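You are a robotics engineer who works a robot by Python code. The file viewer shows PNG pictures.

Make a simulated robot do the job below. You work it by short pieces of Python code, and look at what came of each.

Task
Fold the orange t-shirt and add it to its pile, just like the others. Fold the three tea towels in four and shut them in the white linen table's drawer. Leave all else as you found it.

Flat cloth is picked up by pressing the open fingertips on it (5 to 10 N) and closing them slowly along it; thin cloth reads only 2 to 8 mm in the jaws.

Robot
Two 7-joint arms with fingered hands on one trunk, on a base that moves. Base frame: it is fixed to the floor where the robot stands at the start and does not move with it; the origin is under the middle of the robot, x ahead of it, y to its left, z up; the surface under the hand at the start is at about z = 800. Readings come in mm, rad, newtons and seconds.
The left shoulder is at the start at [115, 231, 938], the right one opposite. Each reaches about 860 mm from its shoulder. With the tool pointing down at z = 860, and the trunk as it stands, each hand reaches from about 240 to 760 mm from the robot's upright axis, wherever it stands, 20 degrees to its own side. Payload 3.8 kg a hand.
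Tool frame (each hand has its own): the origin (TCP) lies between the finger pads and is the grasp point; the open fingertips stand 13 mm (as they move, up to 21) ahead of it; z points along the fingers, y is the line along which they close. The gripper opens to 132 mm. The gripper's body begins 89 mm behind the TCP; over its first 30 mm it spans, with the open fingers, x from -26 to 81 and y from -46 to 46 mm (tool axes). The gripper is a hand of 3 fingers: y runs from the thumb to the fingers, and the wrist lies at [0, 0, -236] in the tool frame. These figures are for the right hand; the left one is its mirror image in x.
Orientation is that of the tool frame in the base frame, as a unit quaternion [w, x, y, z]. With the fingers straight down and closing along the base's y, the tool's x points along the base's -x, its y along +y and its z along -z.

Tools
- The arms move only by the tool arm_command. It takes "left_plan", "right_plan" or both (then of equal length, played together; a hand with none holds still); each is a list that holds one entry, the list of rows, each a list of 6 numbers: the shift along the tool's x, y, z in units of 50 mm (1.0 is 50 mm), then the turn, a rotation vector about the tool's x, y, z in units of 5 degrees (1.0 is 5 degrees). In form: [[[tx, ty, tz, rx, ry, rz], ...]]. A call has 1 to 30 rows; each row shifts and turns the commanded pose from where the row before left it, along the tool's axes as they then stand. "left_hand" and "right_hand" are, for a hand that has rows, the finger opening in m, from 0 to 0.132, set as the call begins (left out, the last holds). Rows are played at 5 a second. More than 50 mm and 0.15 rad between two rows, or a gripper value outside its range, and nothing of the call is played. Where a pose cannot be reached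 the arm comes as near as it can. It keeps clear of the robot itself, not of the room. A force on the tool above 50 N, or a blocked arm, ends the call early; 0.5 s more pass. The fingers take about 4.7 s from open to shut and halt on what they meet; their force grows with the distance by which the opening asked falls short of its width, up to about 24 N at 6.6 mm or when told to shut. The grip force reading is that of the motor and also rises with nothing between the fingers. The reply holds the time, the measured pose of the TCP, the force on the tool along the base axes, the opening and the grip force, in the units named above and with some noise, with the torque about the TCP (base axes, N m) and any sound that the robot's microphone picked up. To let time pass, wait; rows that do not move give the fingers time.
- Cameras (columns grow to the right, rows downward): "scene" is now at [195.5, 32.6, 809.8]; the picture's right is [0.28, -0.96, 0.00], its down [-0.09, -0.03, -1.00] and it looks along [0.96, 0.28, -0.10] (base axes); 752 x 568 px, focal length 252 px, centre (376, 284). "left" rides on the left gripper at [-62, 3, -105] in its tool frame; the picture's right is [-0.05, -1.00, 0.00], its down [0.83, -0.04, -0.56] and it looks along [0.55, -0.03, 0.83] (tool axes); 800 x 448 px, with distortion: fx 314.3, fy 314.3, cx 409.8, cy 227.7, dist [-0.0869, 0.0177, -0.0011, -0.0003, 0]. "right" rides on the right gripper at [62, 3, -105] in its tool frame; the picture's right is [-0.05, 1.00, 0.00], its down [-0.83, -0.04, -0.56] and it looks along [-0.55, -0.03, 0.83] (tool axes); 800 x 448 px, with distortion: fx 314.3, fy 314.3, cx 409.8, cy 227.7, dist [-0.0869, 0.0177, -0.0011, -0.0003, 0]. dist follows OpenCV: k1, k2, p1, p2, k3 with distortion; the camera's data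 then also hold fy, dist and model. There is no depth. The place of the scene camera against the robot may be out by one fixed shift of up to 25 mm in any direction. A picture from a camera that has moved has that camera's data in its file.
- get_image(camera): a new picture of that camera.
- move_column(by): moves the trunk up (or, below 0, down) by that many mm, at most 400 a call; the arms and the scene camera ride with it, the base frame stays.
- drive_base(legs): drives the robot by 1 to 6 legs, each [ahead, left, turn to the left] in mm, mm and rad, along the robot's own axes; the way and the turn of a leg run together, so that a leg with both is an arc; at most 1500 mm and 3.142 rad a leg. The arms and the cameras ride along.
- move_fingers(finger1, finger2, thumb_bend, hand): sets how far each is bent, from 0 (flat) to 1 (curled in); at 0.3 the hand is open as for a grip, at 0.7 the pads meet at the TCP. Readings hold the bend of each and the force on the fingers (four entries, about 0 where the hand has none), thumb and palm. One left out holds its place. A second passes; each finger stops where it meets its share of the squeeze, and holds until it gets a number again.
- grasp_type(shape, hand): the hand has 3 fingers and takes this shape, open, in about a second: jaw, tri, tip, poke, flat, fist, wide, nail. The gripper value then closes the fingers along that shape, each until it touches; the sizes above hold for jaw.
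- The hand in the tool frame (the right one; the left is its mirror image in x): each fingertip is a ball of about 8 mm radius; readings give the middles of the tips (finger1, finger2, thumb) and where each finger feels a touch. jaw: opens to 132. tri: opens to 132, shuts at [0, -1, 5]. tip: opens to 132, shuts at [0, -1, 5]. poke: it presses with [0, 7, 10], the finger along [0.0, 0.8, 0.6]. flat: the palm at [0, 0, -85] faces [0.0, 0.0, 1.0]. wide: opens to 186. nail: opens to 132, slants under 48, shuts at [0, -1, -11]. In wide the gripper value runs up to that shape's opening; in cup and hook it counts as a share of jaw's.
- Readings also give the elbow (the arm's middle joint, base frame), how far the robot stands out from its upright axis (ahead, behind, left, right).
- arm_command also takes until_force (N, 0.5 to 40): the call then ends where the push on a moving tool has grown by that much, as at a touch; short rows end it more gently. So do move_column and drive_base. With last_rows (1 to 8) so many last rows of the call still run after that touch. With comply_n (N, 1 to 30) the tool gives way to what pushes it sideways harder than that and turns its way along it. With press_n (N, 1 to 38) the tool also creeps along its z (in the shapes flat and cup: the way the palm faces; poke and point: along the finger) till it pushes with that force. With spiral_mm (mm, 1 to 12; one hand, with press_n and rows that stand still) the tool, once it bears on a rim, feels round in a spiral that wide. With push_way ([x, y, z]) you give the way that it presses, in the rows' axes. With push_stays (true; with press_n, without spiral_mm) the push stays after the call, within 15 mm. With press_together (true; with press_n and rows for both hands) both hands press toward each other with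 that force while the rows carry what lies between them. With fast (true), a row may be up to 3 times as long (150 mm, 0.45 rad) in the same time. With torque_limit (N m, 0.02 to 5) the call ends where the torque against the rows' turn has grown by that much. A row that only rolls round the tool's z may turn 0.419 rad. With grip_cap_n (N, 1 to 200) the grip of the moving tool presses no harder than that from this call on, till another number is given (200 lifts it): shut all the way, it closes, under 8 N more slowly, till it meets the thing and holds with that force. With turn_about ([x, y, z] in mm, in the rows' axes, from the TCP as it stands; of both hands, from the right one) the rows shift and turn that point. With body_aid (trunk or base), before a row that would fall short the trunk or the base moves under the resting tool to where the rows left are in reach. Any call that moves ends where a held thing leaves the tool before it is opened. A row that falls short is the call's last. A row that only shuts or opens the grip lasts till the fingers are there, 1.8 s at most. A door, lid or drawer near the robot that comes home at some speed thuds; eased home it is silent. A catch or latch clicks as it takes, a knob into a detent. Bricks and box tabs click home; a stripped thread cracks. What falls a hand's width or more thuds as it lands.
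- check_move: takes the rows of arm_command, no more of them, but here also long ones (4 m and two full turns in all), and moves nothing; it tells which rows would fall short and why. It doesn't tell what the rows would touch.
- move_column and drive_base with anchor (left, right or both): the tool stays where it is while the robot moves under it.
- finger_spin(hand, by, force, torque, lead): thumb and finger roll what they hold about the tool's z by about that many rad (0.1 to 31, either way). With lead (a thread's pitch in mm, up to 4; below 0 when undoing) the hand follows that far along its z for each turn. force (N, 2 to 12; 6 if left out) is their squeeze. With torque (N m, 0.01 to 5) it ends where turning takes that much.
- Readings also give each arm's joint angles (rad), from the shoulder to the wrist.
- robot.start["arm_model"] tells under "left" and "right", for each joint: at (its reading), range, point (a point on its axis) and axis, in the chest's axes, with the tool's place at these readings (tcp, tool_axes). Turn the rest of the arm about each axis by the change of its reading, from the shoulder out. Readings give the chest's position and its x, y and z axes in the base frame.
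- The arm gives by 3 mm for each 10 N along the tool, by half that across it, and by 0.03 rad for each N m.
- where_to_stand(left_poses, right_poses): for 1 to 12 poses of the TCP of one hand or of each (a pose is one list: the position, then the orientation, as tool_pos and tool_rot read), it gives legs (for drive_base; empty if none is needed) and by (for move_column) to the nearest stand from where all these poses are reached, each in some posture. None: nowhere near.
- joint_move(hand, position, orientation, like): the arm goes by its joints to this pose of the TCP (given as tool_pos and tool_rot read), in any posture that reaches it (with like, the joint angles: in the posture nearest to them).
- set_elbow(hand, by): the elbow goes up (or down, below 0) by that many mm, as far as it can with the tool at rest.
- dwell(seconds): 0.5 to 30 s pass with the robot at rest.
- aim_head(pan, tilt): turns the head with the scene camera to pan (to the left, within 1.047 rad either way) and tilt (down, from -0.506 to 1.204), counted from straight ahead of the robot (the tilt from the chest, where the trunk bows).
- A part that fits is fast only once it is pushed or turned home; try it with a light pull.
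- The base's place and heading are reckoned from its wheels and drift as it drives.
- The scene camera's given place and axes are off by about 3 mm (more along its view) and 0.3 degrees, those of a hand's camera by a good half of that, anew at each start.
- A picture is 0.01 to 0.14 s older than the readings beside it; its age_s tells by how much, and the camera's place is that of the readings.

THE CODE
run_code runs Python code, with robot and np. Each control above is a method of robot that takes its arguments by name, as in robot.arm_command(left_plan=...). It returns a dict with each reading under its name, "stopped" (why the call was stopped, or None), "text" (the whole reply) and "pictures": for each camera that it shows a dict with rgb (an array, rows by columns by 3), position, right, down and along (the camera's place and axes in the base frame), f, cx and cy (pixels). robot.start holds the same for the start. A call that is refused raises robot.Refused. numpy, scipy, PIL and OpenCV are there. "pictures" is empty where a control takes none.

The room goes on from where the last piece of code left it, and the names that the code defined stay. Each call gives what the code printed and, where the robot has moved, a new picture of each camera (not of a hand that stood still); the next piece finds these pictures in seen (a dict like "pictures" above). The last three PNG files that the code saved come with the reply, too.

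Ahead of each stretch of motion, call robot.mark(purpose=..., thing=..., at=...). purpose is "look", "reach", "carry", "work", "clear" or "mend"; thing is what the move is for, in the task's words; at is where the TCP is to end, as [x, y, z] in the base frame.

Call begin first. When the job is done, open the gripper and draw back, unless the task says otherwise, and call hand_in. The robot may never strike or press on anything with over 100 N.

Request:
begin()

```text
The code runs in /workdir/runs/start0.
time_s: 0.0
left_tool_pos: [476.7, 349.8, 917.7]
left_tool_rot: [-0.003, -0.001, 1.0, 0.004]
left_ft_force: [0.0, 0.0, 0.0]
left_wrist_torque: [0.0, 0.0, 0.0]
left_gripper_width: 131.9
left_finger_force: 0.0
left_shape: jaw
left_bend: [0.3, 0.3, 0.3]
left_finger forces: [0.0, 0.0, 0.1, 0.1, 0.0, 0.0]
left_fingertips: [[-12.7, 73.9, 4.9], [11.3, 74.2, 5.0], [0.3, -75.1, 4.2]]
left_joint angles: [2.723, 1.688, -1.593, 1.772, -1.155, 1.897, -0.878]
left_elbow: [246.0, 505.0, 1050.0]
right_tool_pos: [536.2, -70.7, 954.5]
right_tool_rot: [0.0, -0.003, 1.0, 0.001]
right_ft_force: [0.0, 0.0, 0.0]
right_wrist_torque: [0.0, 0.0, 0.0]
right_gripper_width: 131.9
right_finger_force: 0.0
right_shape: jaw
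right_bend: [0.3, 0.3, 0.3]
right_finger forces: [0.0, 0.0, 0.0, 0.0, 0.1, 0.1]
right_fingertips: [[12.6, 73.9, 4.8], [-12.4, 73.6, 5.3], [-0.2, -74.5, 4.5]]
right_joint angles: [2.73, 0.92, -1.492, 1.377, -1.063, 1.81, 2.649]
right_elbow: [380.1, -312.0, 1106.0]
trunk travel left (down, up): [-218.0, 263.0]
robot x, y, heading: [2.8, -0.7, 0.002]
stands out: [590.0, 300.0, 580.0, 380.0]
chest position: [70.5, -0.0, 925.2]
chest axes: [[0.7976, 0.0, -0.6032], [0.0, 1.0, 0.0], [0.6032, 0.0, 0.7976]]
head pan, tilt: [0.283, 0.096]
at 0 s; pictures: scene, right, left
```

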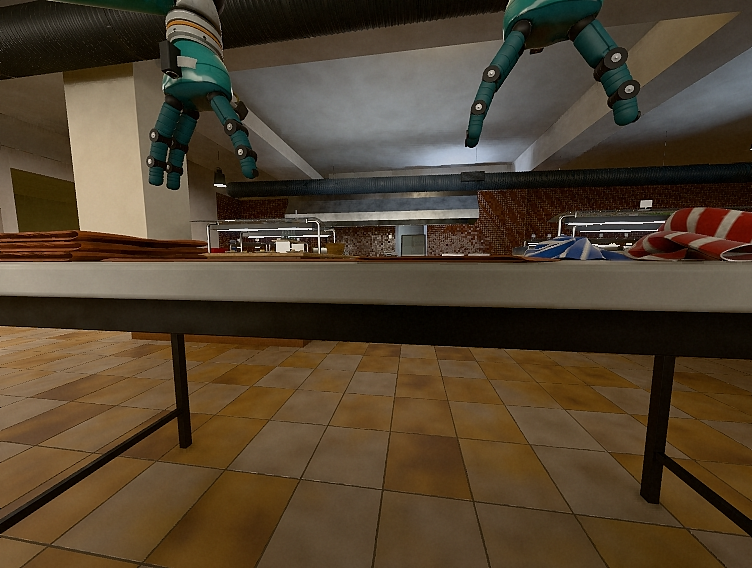

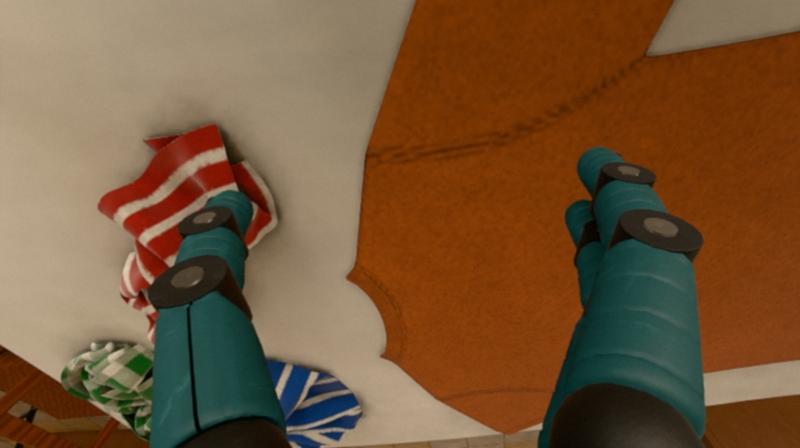

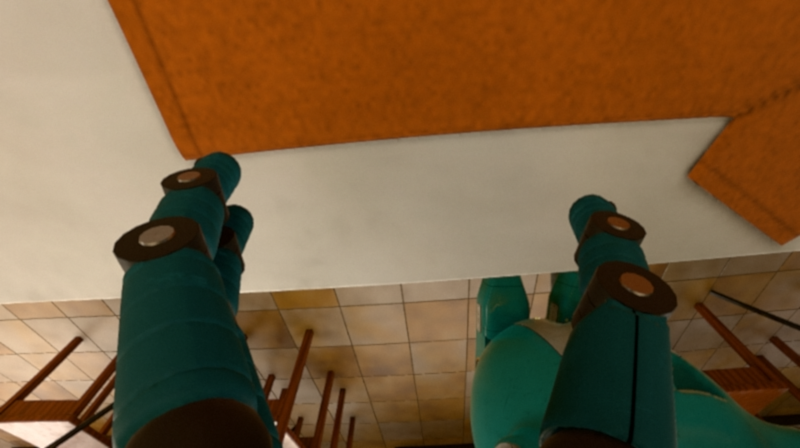

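```python
import json
s=robot.start
for k,v in s.items():
    if k not in('pictures','text'): print(k, v)
for k,p in s['pictures'].items():
    print(k,{a:(b if a!='rgb' else b.shape) for a,b in p.items()})
print([m for m in dir(robot) if not m.startswith('_')])
import os; print(os.getcwd(), os.listdir('.'))
```

```text
stopped None
time_s 0.0
left_tool_pos [476.7, 349.8, 917.7]
left_tool_rot [-0.003, -0.001, 1.0, 0.004]
left_ft_force [0.0, 0.0, 0.0]
left_wrist_torque [0.0, 0.0, 0.0]
left_gripper_width 131.9
left_finger_force 0.0
left_shape jaw
left_bend [0.3, 0.3, 0.3]
left_finger forces [0.0, 0.0, 0.1, 0.1, 0.0, 0.0]
left_fingertips [[-12.7, 73.9, 4.9], [11.3, 74.2, 5.0], [0.3, -75.1, 4.2]]
left_joint angles [2.723, 1.688, -1.593, 1.772, -1.155, 1.897, -0.878]
left_elbow [246.0, 505.0, 1050.0]
right_tool_pos [536.2, -70.7, 954.5]
right_tool_rot [0.0, -0.003, 1.0, 0.001]
right_ft_force [0.0, 0.0, 0.0]
right_wrist_torque [0.0, 0.0, 0.0]
right_gripper_width 131.9
right_finger_force 0.0
right_shape jaw
right_bend [0.3, 0.3, 0.3]
right_finger forces [0.0, 0.0, 0.0, 0.0, 0.1, 0.1]
right_fingertips [[12.6, 73.9, 4.8], [-12.4, 73.6, 5.3], [-0.2, -74.5, 4.5]]
right_joint angles [2.73, 0.92, -1.492, 1.377, -1.063, 1.81, 2.649]
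right_elbow [380.1, -312.0, 1106.0]
trunk travel left (down, up) [-218.0, 263.0]
robot x, y, heading [2.8, -0.7, 0.002]
stands out [590.0, 300.0, 580.0, 380.0]
chest position [70.5, -0.0, 925.2]
chest axes [[0.7976, 0.0, -0.6032], [0.0, 1.0, 0.0], [0.6032, 0.0, 0.7976]]
head pan, tilt [0.283, 0.096]
arm_model {'left': {'at': [2.72341, 1.68756, -1.59349, 1.77238, -1.15523, 1.89647, -0.87773], 'range': [[-1.15192, 2.96706], [-0.40143, 2.56563], [-2.56563, 2.56563], [0.03491, 2.51327], [-2.86234, 2.86234], [-2.00713, 2.00713], [-3.00197, 3.00197]], 'point': [[20.0, 173.9, 0.0], [28.3, 231.4, 37.3], [35.4, 317.5, 80.8], [64.6, 505.4, 205.8], [107.0, 470.9, 289.2], [187.3, 348.3, 428.7], [220.1, 348.6, 384.6]], 'axis': [[0.0, -0.9553, -0.2955], [-0.9138, -0.12, 0.388], [-0.074, -0.8902, -0.4496], [0.9045, 0.13, -0.4062], [-0.3967, 0.6061, -0.6894], [0.5084, 0.7704, 0.3847], [-0.5971, -0.0064, 0.8021]], 'slides': [False, False, False, False, False, False, False], 'tcp': [328.4, 349.8, 239.1], 'tool_axes': [[-0.8021, -0.0018, -0.5972], [-0.0053, 1.0, 0.0041], [0.5971, 0.0064, -0.8021]]}, 'right': {'at': [2.73057, 0.92066, -1.49173, 1.37672, -1.06273, 1.80938, 2.64941], 'range': [[-1.15192, 2.96706], [-0.40143, 2.56563], [-2.56563, 2.56563], [0.03491, 2.51327], [-2.86234, 2.86234], [-2.00713, 2.00713], [-3.00197, 3.00197]], 'point': [[20.0, -173.9, 0.0], [28.2, -231.4, 37.4], [59.6, -263.8, 122.9], [137.7, -311.6, 331.3], [167.0, -244.9, 399.3], [211.3, -71.1, 493.1], [244.5, -71.0, 449.2]], 'axis': [[0.0, -0.9553, 0.2955], [0.9167, -0.1181, -0.3817], [0.3251, -0.3352, 0.8843], [-0.9322, 0.0439, 0.3593], [0.2189, 0.8588, 0.4631], [-0.7054, 0.4673, -0.533], [0.6033, 0.0011, -0.7975]], 'slides': [False, False, False, False, False, False, False], 'tcp': [353.9, -70.8, 304.6], 'tool_axes':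 [[-0.7975, -0.006, -0.6033], [-0.0054, 1.0, -0.0028], [0.6033, 0.0011, -0.7975]]}}
scene {'position': array([195.5,  32.6, 809.8]), 'right': array([ 0.2783, -0.9605,  0.    ]), 'down': array([-0.0927, -0.0269, -0.9953]), 'along': array([ 0.956 ,  0.277 , -0.0965]), 'f': 252.0, 'cx': 376.0, 'cy': 284.0, 'age_s': 0.044, 'rgb': (568, 752, 3)}
right {'position': array([ 473.9,  -67.9, 1058.8]), 'right': array([4.460e-02, 9.991e-01, 9.000e-04]), 'down': array([ 0.8308, -0.0375,  0.5553]), 'along': array([ 0.5549, -0.024 , -0.8316]), 'f': 314.3, 'cx': 409.8, 'cy': 227.7, 'fy': 314.3, 'dist': array([-0.0869,  0.0177, -0.0011, -0.0003,  0.    ]), 'model': 'radial', 'age_s': 0.048, 'rgb': (448, 800, 3)}
left {'position': array([ 539.2,  352.4, 1021.8]), 'right': array([ 0.0553, -0.9985, -0.0065]), 'down': array([-0.8262, -0.0495,  0.5612]), 'along': array([-0.5607, -0.0257, -0.8277]), 'f': 314.3, 'cx': 409.8, 'cy': 227.7, 'fy': 314.3, 'dist': array([-0.0869,  0.0177, -0.0011, -0.0003,  0.    ]), 'model': 'radial', 'age_s': 0.047, 'rgb': (448, 800, 3)}
['Refused', 'start']
/workdir/runs/start0 ['now.json', '.link', '.new', '.mark', '.shown', 'printed.txt', 'pics']
at 0 s; pictures: none, as the robot has not moved
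```

```python
import numpy as np, cv2
from PIL import Image
from scipy.spatial.transform import Rotation as Rot
S={}
def upd(r):
    global S
    for k,v in r.items():
        if k not in('pictures','text'): S[k]=v
    return r
upd(robot.start)
def brief(r=None):
    if r is not None: upd(r)
    print('t',S['time_s'],'stopped',S.get('stopped'))
    for h in('left','right'):
        print(' ',h,S[h+'_tool_pos'],S[h+'_tool_rot'],'F',S[h+'_ft_force'],'w',S[h+'_gripper_width'],'gf',S[h+'_finger_force'],'elb',S[h+'_elbow'])
    print('  base',S['robot x, y, heading'],'chest',S['chest position'],S['chest axes'][0],'trunk',S['trunk travel left (down, up)'],'out',S['stands out'])
robot.mark(purpose='look',thing='the table with the t-shirt and tea towels',at=[476,350,1170])
r=robot.move_column(by=260); brief(r)
r=robot.aim_head(pan=0.0,tilt=0.6); brief(r); print(r['text'])
```

```text
t 3.8 stopped None
  left [477.6, 349.9, 1175.4] [-0.007, -0.001, 1.0, 0.002] F [-0.2, -0.2, 0.4] w 131.9 gf 0.1 elb [236.1, 467.8, 1286.1]
  right [537.5, -71.4, 1211.8] [-0.002, -0.002, 1.0, -0.001] F [-0.3, 0.4, -0.8] w 131.9 gf 0.1 elb [313.1, -246.1, 1355.1]
  base [3.0, -0.7, 0.002] chest [-13.7, -0.2, 1180.9] [0.9901, -0.0001, -0.1407] trunk [-478.0, 3.0] out [590.0, 280.0, 530.0, 320.0]
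t 5.1 stopped None
  left [476.6, 349.7, 1177.1] [-0.005, 0.0, 1.0, 0.003] F [0.1, 0.0, 0.0] w 131.9 gf 0.0 elb [236.1, 467.9, 1286.9]
  right [536.5, -70.9, 1213.6] [0.0, -0.002, 1.0, -0.001] F [0.3, 0.3, -0.5] w 131.9 gf 0.0 elb [312.9, -246.0, 1356.0]
  base [2.8, -0.7, 0.002] chest [-14.1, -0.0, 1180.7] [0.9902, 0.0, -0.14] trunk [-478.0, 3.0] out [590.0, 280.0, 530.0, 320.0]
time_s: 5.1
left_tool_pos: [476.6, 349.7, 1177.1]
left_tool_rot: [-0.005, 0.0, 1.0, 0.003]
left_ft_force: [0.1, 0.0, 0.0]
left_wrist_torque: [0.0, 0.0, 0.0]
left_gripper_width: 131.9
left_finger_force: 0.0
left_shape: jaw
left_bend: [0.3, 0.3, 0.3]
left_finger forces: [0.0, 0.0, 0.1, 0.0, 0.0, 0.0]
left_fingertips: [[-12.7, 73.9, 4.9], [11.3, 74.2, 5.0], [0.3, -75.1, 4.2]]
left_joint angles: [1.716, 1.293, -1.011, 1.401, -1.372, 2.002, -1.005]
left_elbow: [236.1, 467.9, 1286.9]
right_tool_pos: [536.5, -70.9, 1213.6]
right_tool_rot: [0.0, -0.002, 1.0, -0.001]
right_ft_force: [0.3, 0.3, -0.5]
right_wrist_torque: [-0.05, 0.06, -0.01]
right_gripper_width: 131.9
right_finger_force: 0.0
right_shape: jaw
right_bend: [0.3, 0.3, 0.3]
right_finger forces: [0.0, 0.1, 0.0, 0.1, 0.1, 0.1]
right_fingertips: [[12.6, 73.9, 4.8], [-12.4, 73.6, 5.3], [-0.2, -74.5, 4.5]]
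right_joint angles: [2.154, 0.6, -1.438, 0.857, -1.159, 1.852, 2.327]
right_elbow: [312.9, -246.0, 1356.0]
trunk travel left (down, up): [-478.0, 3.0]
robot x, y, heading: [2.8, -0.7, 0.002]
stands out: [590.0, 280.0, 530.0, 320.0]
chest position: [-14.1, -0.0, 1180.7]
chest axes: [[0.9902, 0.0, -0.14], [0.0, 1.0, 0.0], [0.14, 0.0, 0.9902]]
head pan, tilt: [0.0, 0.602]
at 5 s; pictures: scene, right, left
```

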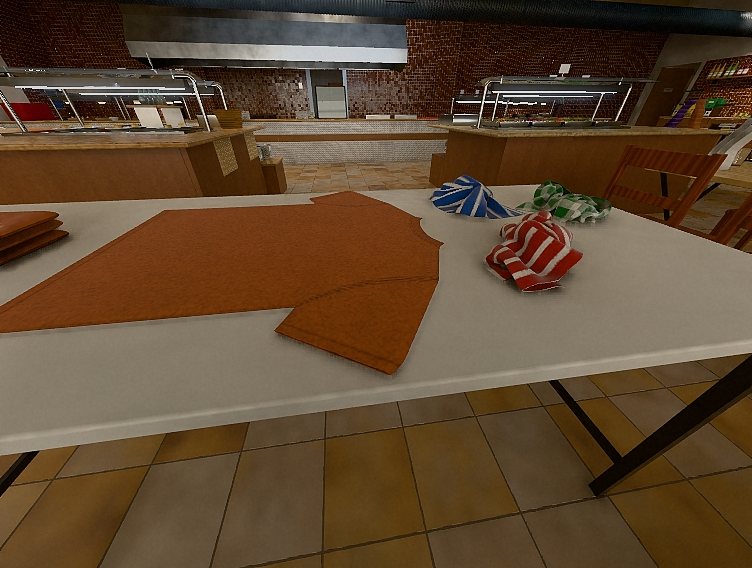

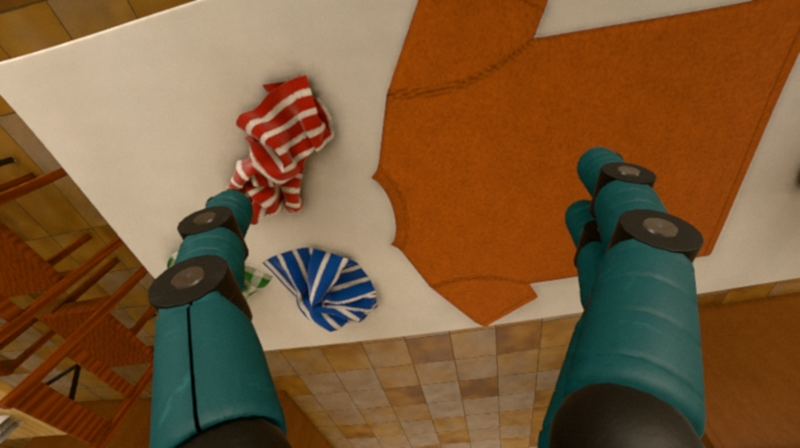

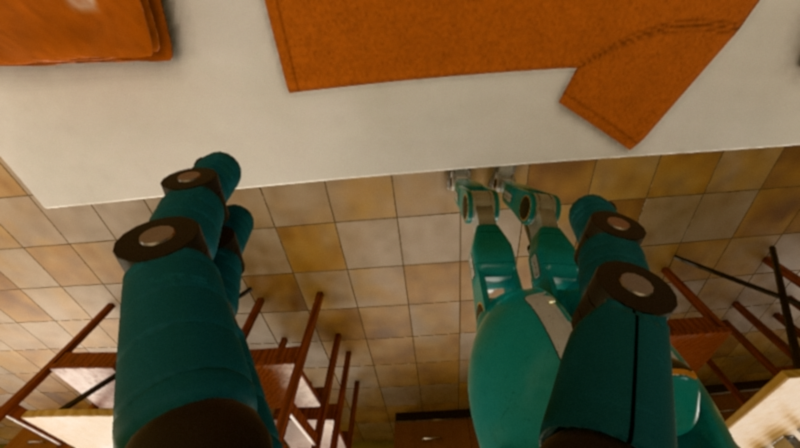

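```python
PICS={}
def save(p,name):
    Image.fromarray(p['rgb']).save(name+'.png'); PICS[name]=p
def grab(cam,name):
    r=robot.get_image(camera=cam); p=r['pictures'][cam]; PICS[name]=p; return p
for k,p in seen.items(): PICS['a_'+k]=p; print(k,p['position'],p['along'])
robot.mark(purpose='look',thing='the pile of t-shirts and the white linen table',at=[476,350,1177])
r=robot.aim_head(pan=0.9,tilt=0.5); upd(r)
save(grab('scene','sl'),'sl')
r=robot.aim_head(pan=-0.9,tilt=0.5); upd(r)
save(grab('scene','sr'),'sr')
print(PICS['sl']['position'],PICS['sr']['position'])
```

```text
scene [ 217.1   -0.  1042.1] [ 8.243e-01 -4.000e-04 -5.662e-01]
right [ 473.8  -67.6 1317.9] [ 0.5543 -0.0275 -0.8319]
left [ 539.5  352.4 1280.9] [-0.5632 -0.0264 -0.8259]
[ 187.    81.  1053.7] [ 186.9  -81.  1053.7]
at 9 s; pictures: scene, sl.png, sr.png
```

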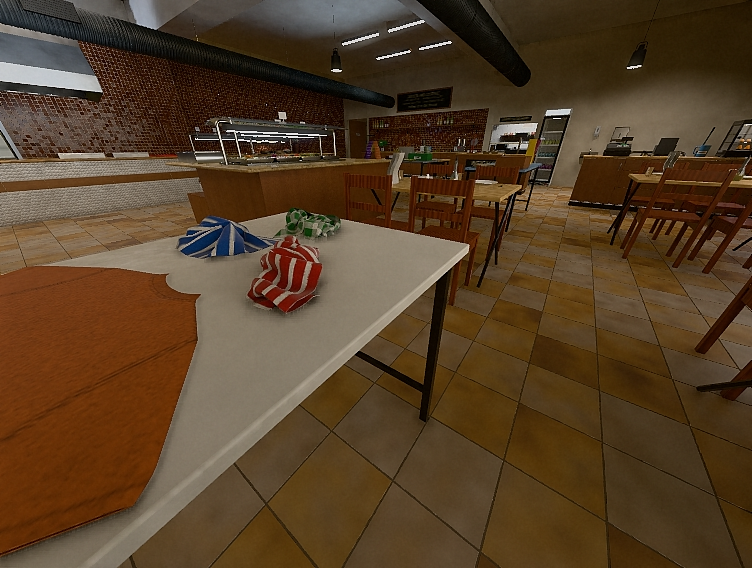

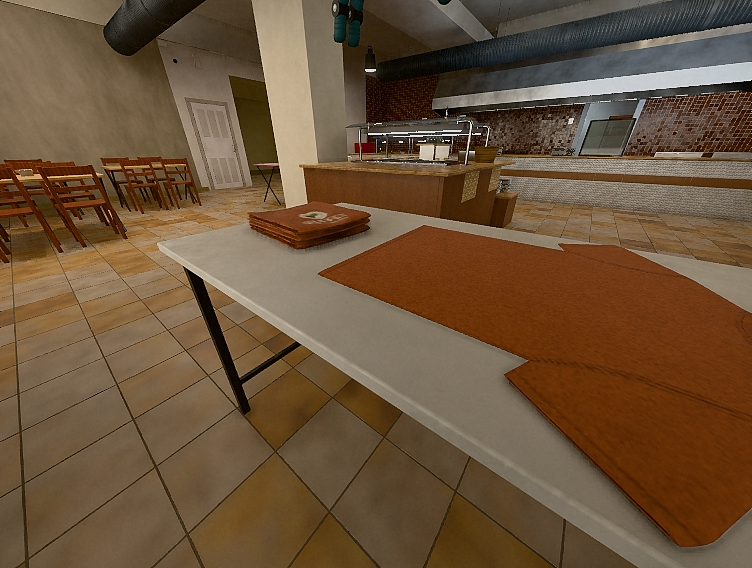

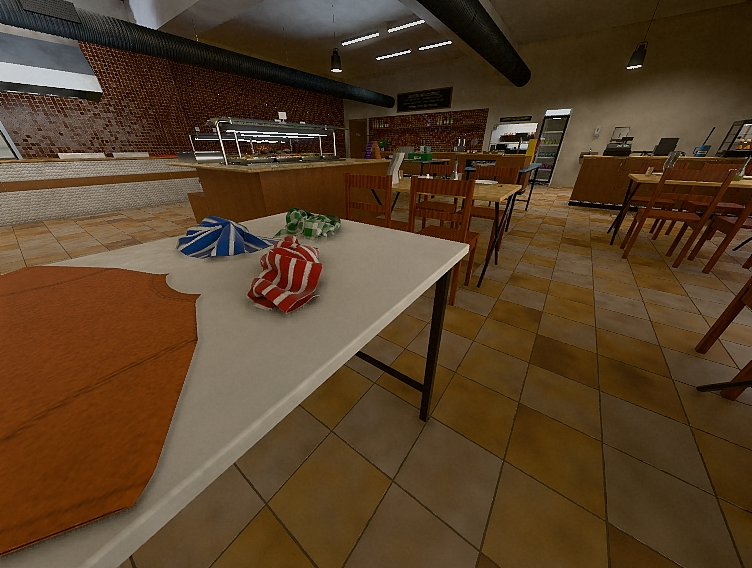

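```python
def ray(p,u,v):
    u=np.atleast_1d(np.array(u,float)); v=np.atleast_1d(np.array(v,float))
    fy=p.get('fy',p['f'])
    if 'dist' in p:
        K=np.array([[p['f'],0,p['cx']],[0,fy,p['cy']],[0,0,1]])
        n=cv2.undistortPointsIter(np.stack([u,v],1).reshape(-1,1,2),K,np.array(p['dist']),None,None,(3,100,1e-9)).reshape(-1,2)
        x,y=n[:,0],n[:,1]
    else: x=(u-p['cx'])/p['f']; y=(v-p['cy'])/fy
    return x[:,None]*np.array(p['right'])+y[:,None]*np.array(p['down'])+np.array(p['along'])
def bp(p,u,v,z=800):
    d=ray(p,u,v); t=(z-p['position'][2])/d[:,2]
    o=p['position']+t[:,None]*d
    return o[0] if len(o)==1 else o
def proj(p,P):
    P=np.array(P,float); D=P-p['position']
    zc=D@p['along']; x=(D@p['right'])/zc; y=(D@p['down'])/zc
    r2=x*x+y*y
    if 'dist' in p:
        k1,k2,p1,p2,k3=p['dist']
        f=1+k1*r2+k2*r2*r2+k3*r2**3
        x,y=x*f+2*p1*x*y+p2*(r2+2*x*x), y*f+p1*(r2+2*y*y)+2*p2*x*y
    u=x*p['f']+p['cx']; v=y*p.get('fy',p['f'])+p['cy']
    bad=(zc<=1)|(r2>6)
    return np.where(bad,-1e4,u),np.where(bad,-1e4,v)
def ortho(p,xr=(250,1250),yr=(-800,1100),z=800,s=0.6,grid=100,name=None,marks=None):
    # picture: up = +x, left = +y
    H=int((xr[1]-xr[0])*s); W=int((yr[1]-yr[0])*s)
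    X=xr[1]-(np.arange(H)+.5)/s; Y=yr[1]-(np.arange(W)+.5)/s
    XX,YY=np.meshgrid(X,Y,indexing='ij')
    u,v=proj(p,np.stack([XX,YY,np.full_like(XX,z)],-1))
    im=cv2.remap(p['rgb'],u.astype('f4'),v.astype('f4'),cv2.INTER_CUBIC)
    im=np.ascontiguousarray(np.clip(255*(im/255.)**0.75,0,255).astype('u1'))
    if grid:
        ov=im.copy()
        for x in range(int(np.ceil(xr[0]/grid))*grid,int(xr[1])+1,grid):
            r_=int((xr[1]-x)*s); cv2.line(ov,(0,r_),(W,r_),(0,255,255),1)
        for y in range(int(np.ceil(yr[0]/grid))*grid,int(yr[1])+1,grid):
            c=int((yr[1]-y)*s); cv2.line(ov,(c,0),(c,H),(0,255,255),1)
        im=cv2.addWeighted(ov,0.3,im,0.7,0)
        for x in range(int(np.ceil(xr[0]/grid))*grid,int(xr[1])+1,grid):
            cv2.putText(im,str(x),(2,int((xr[1]-x)*s)-2),0,0.4,(255,255,0),1)
        for y in range(int(np.ceil(yr[0]/grid))*grid,int(yr[1])+1,grid):
            cv2.putText(im,str(y),(int((yr[1]-y)*s)+2,12),0,0.4,(255,255,0),1)
    if marks is not None:
        for m in marks: cv2.circle(im,(int((yr[1]-m[1])*s),int((xr[1]-m[0])*s)),4,(255,0,255),1)
    if name: Image.fromarray(im).save(name+'.png')
    return im
def zoom(p,box,k,name,gamma=0.75):
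    a=p['rgb'][box[1]:box[3],box[0]:box[2]]
    a=cv2.resize(a,None,fx=k,fy=k,interpolation=cv2.INTER_CUBIC)
    a=np.clip(255*(a/255.)**gamma,0,255).astype('u1')
    Image.fromarray(a).save(name+'.png'); return a
a=ortho(PICS['a_right']); b=ortho(PICS['a_left'])
Image.fromarray(np.vstack([a,b])).save('o1.png')
a=ortho(PICS['a_scene']); b=ortho(PICS['sl'])
Image.fromarray(np.vstack([a,b])).save('o2.png')
zoom(PICS['sl'],(230,180,400,270),6,'z1')
```

```text
at 9 s; pictures: o1.png, o2.png, z1.png
```

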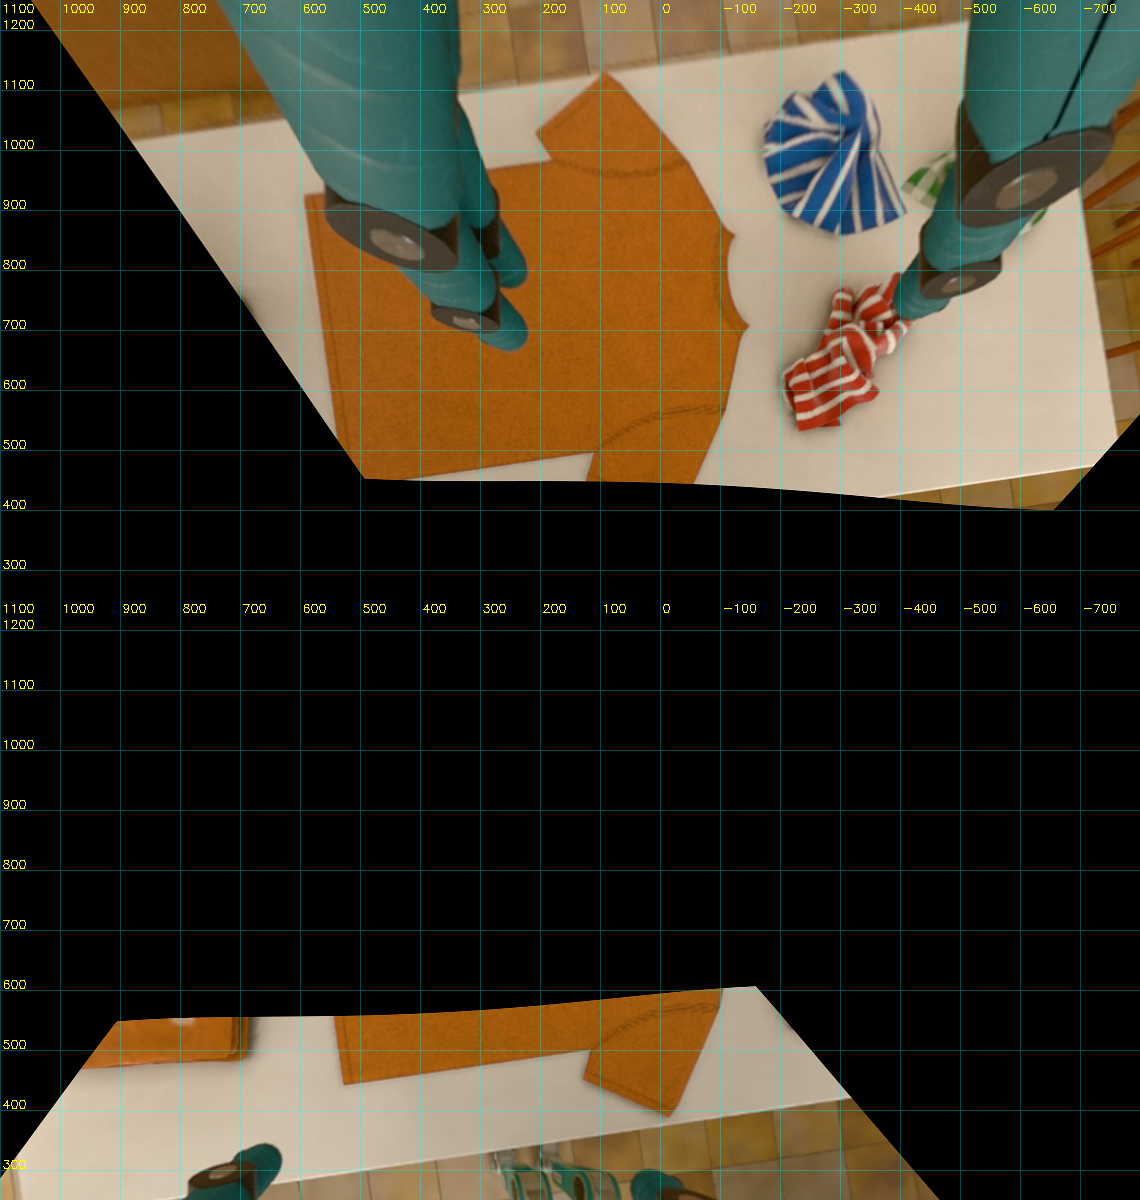

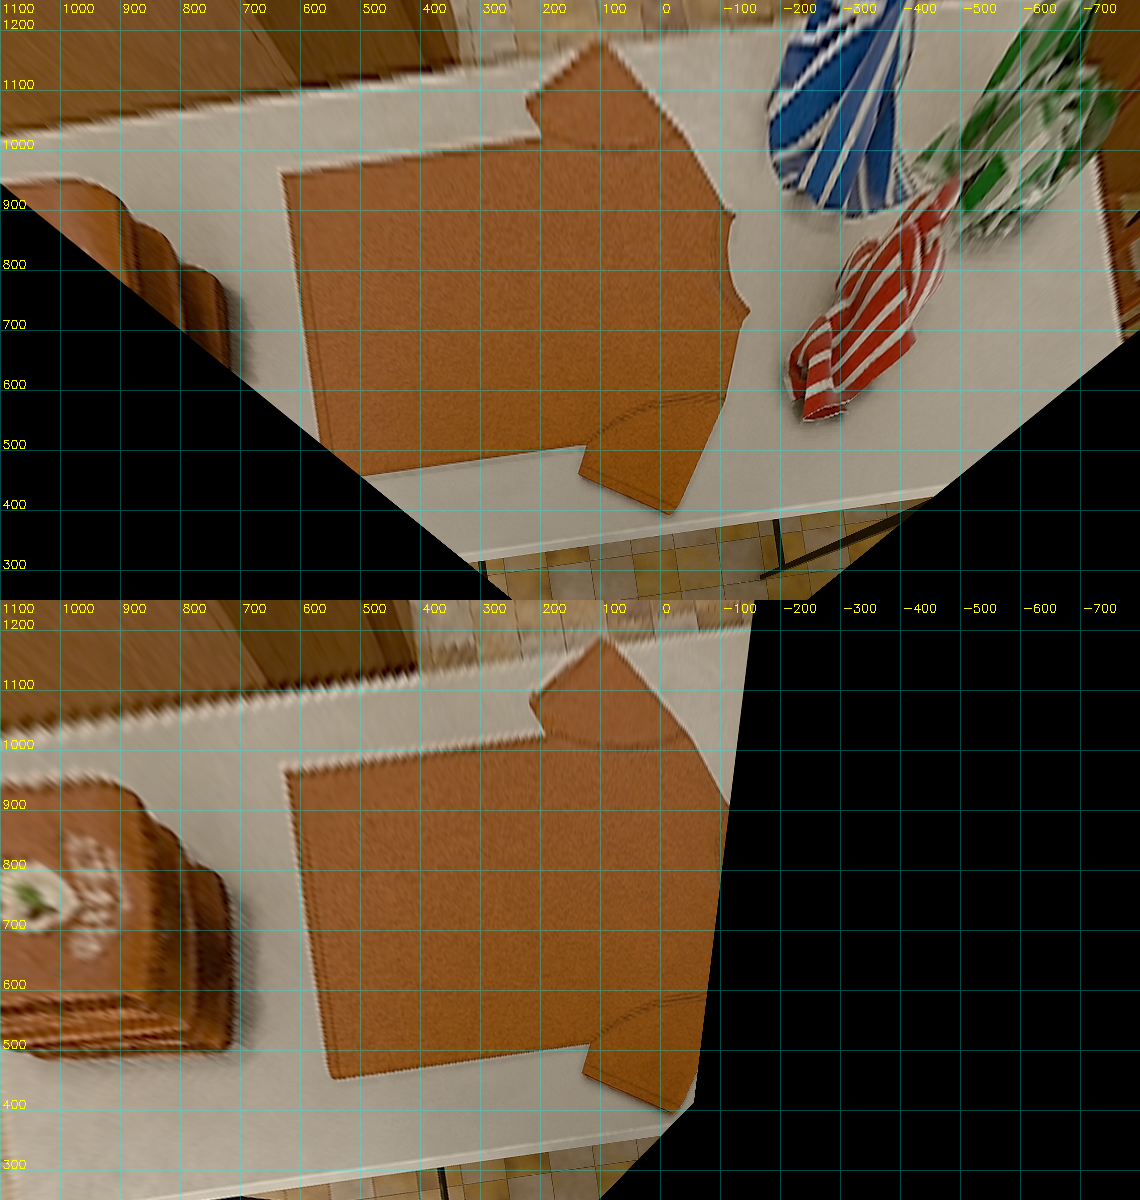

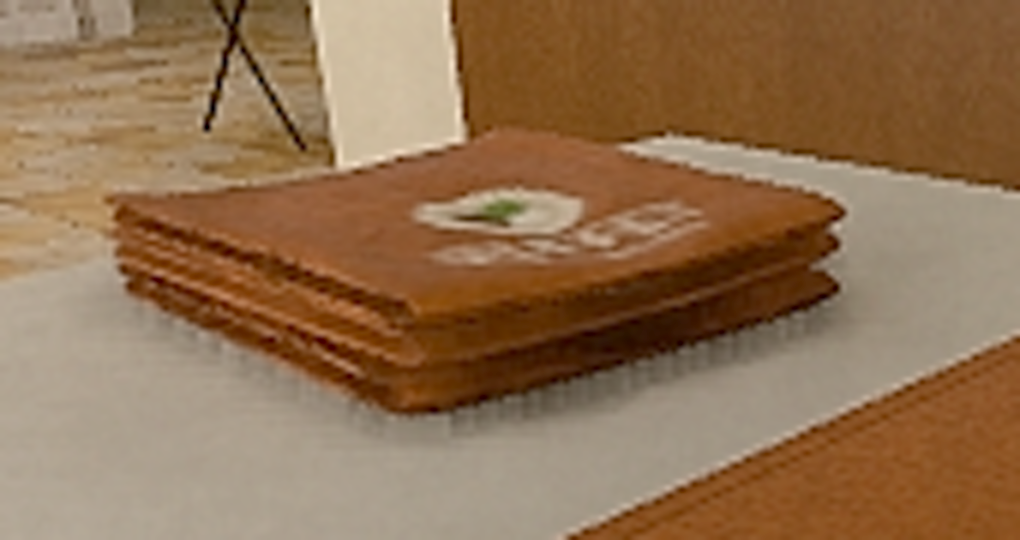

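```python
for k,p in robot.start['pictures'].items(): PICS['s_'+k]=p
def tri(obs):
    A=np.zeros((3,3)); b=np.zeros(3)
    for p,u,v in obs:
        d=ray(p,u,v)[0]; d/=np.linalg.norm(d); M=np.eye(3)-np.outer(d,d); A+=M; b+=M@p['position']
    X=np.linalg.solve(A,b)
    e=[np.round(np.array(proj(p,X))-(u,v),1) for p,u,v in obs]
    return X,e
L0,L1,R0,R1=PICS['s_left'],PICS['a_left'],PICS['s_right'],PICS['a_right']
pts={'hem_n':[(L0,187,159),(L1,289,92)],
'pit_n':[(L0,729,117),(L1,576,68),(R0,645,55),(R1,534,38)],
'slv_n':[(L0,688,176),(L1,559,100)],
'tip_n':[(L0,783,244),(L1,630,149)],
'col_n':[(R0,346,277),(R1,372,177)],
'col_f':[(R0,383,357),(R1,392,244)],
'tip_f':[(R0,505,434),(R1,484,326)]}
for k,o in pts.items(): X,e=tri(o); print(k,X.round(1),e)
zoom(PICS['a_left'],(330,380,560,448),5,'z1')
zoom(PICS['s_left'],(330,380,800,448),2,'z2')
```

```text
hem_n [438.7 530.3 789.4] [array([-0.5, -0.6]), array([0.2, 0.3])]
pit_n [497.9 113.4 795.8] [array([-3.1,  2.7]), array([0.5, 0.5]), array([-1. ,  1.2]), array([0.2, 1.4])]
slv_n [455.4 132.  808.3] [array([-0.5,  0.6]), array([ 0.2, -0.4])]
tip_n [390.8 -14.  802.6] [array([-1.9,  1.4]), array([ 0.8, -1. ])]
col_n [ 703.6 -146.8  806.5] [array([0.4, 0.1]), array([-0.3, -0.1])]
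col_f [ 853.3 -121.9  805.7] [array([-0.5, -0. ]), array([0.3, 0. ])]
tip_f [1126.2   87.3  802. ] [array([ 1.2, -0.1]), array([-0.9,  0.2])]
at 9 s; pictures: z1.png, z2.png
```

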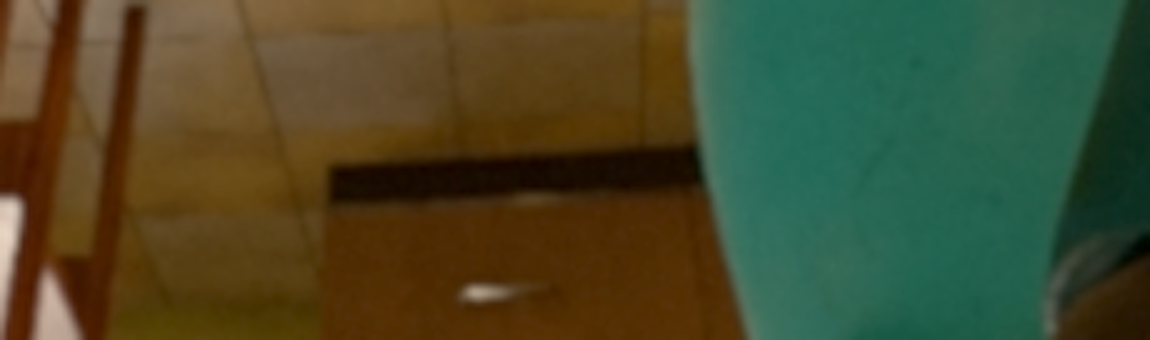

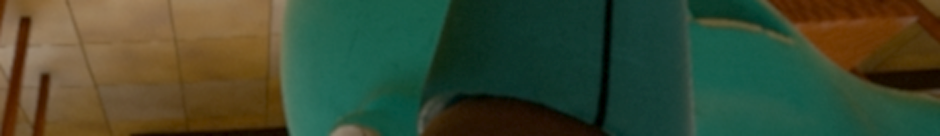

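```python
zoom(PICS['sl'],(0,90,376,290),3,'z1',0.6)
zoom(PICS['sr'],(376,90,752,400),3,'z2',0.6)
zoom(PICS['s_scene'],(0,200,752,568),1.6,'z3',0.5)
```

```text
at 9 s; pictures: z1.png, z2.png, z3.png
```

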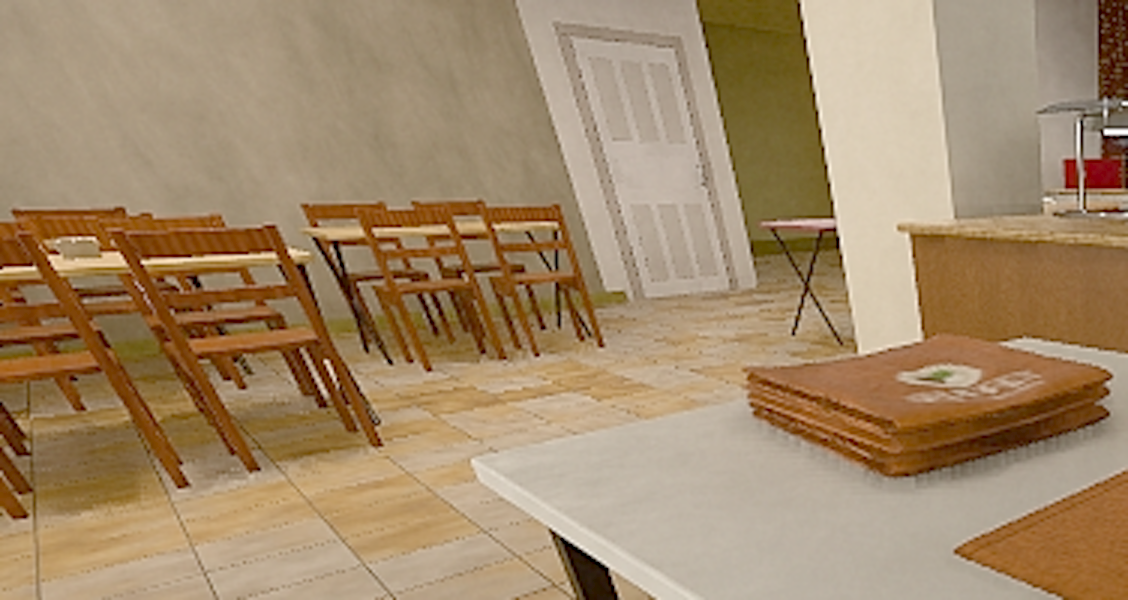

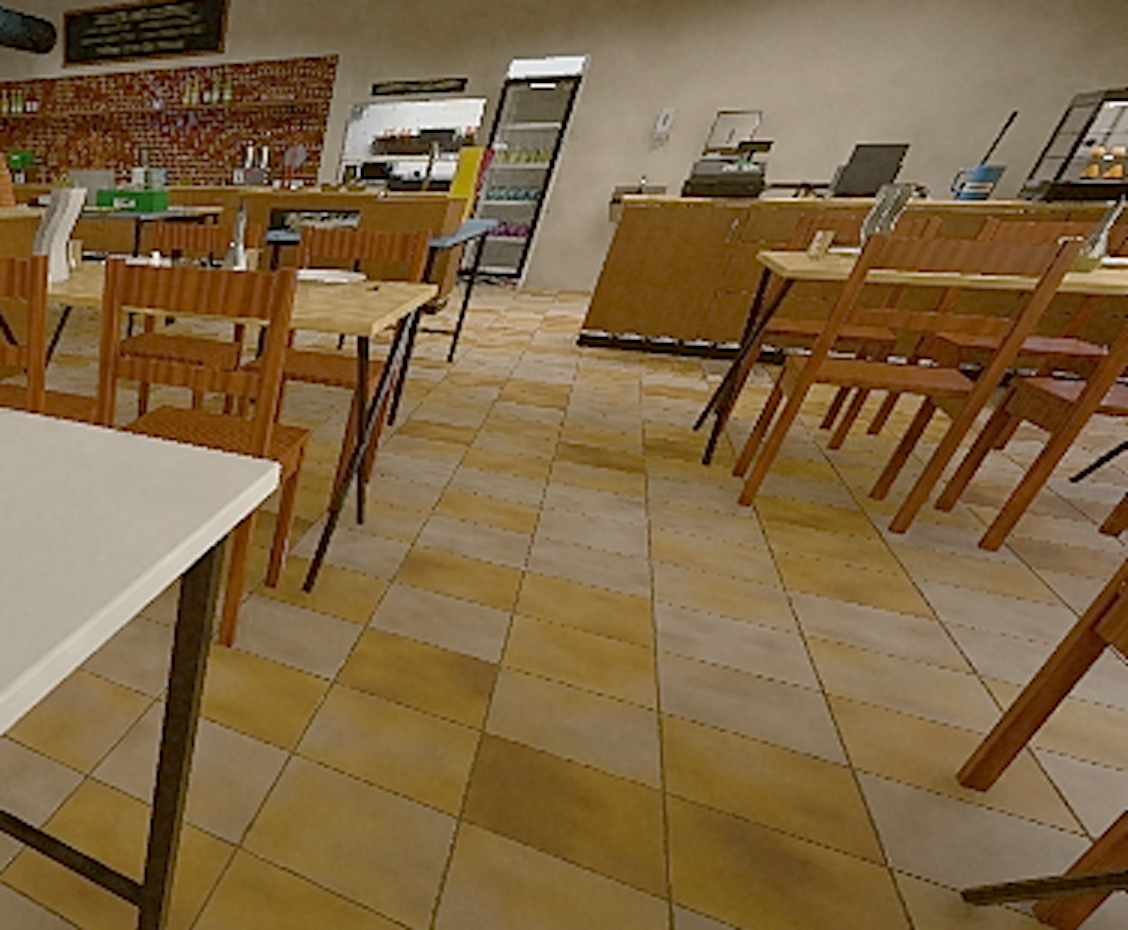

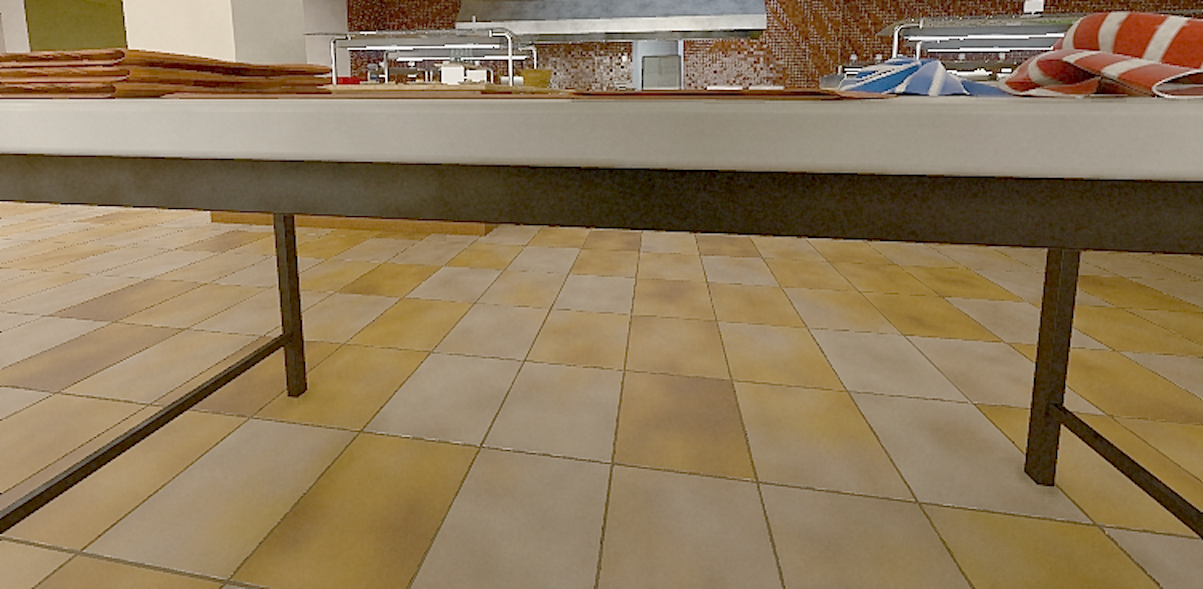

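```python
import time
kw=dict(xr=(-3500,3000),yr=(-3500,3500),z=0,s=0.08,grid=500)
a=[ortho(PICS[k],**kw) for k in('a_left','a_right','sl','sr')]
Image.fromarray(np.vstack([np.hstack(a[:2]),np.hstack(a[2:])])).save('o1.png')
zoom(PICS['a_left'],(400,150,800,448),3,'z1',0.6)
zoom(PICS['a_scene'],(376,60,752,260),3,'z2',0.6)
```

```text
at 9 s; pictures: o1.png, z1.png, z2.png
```

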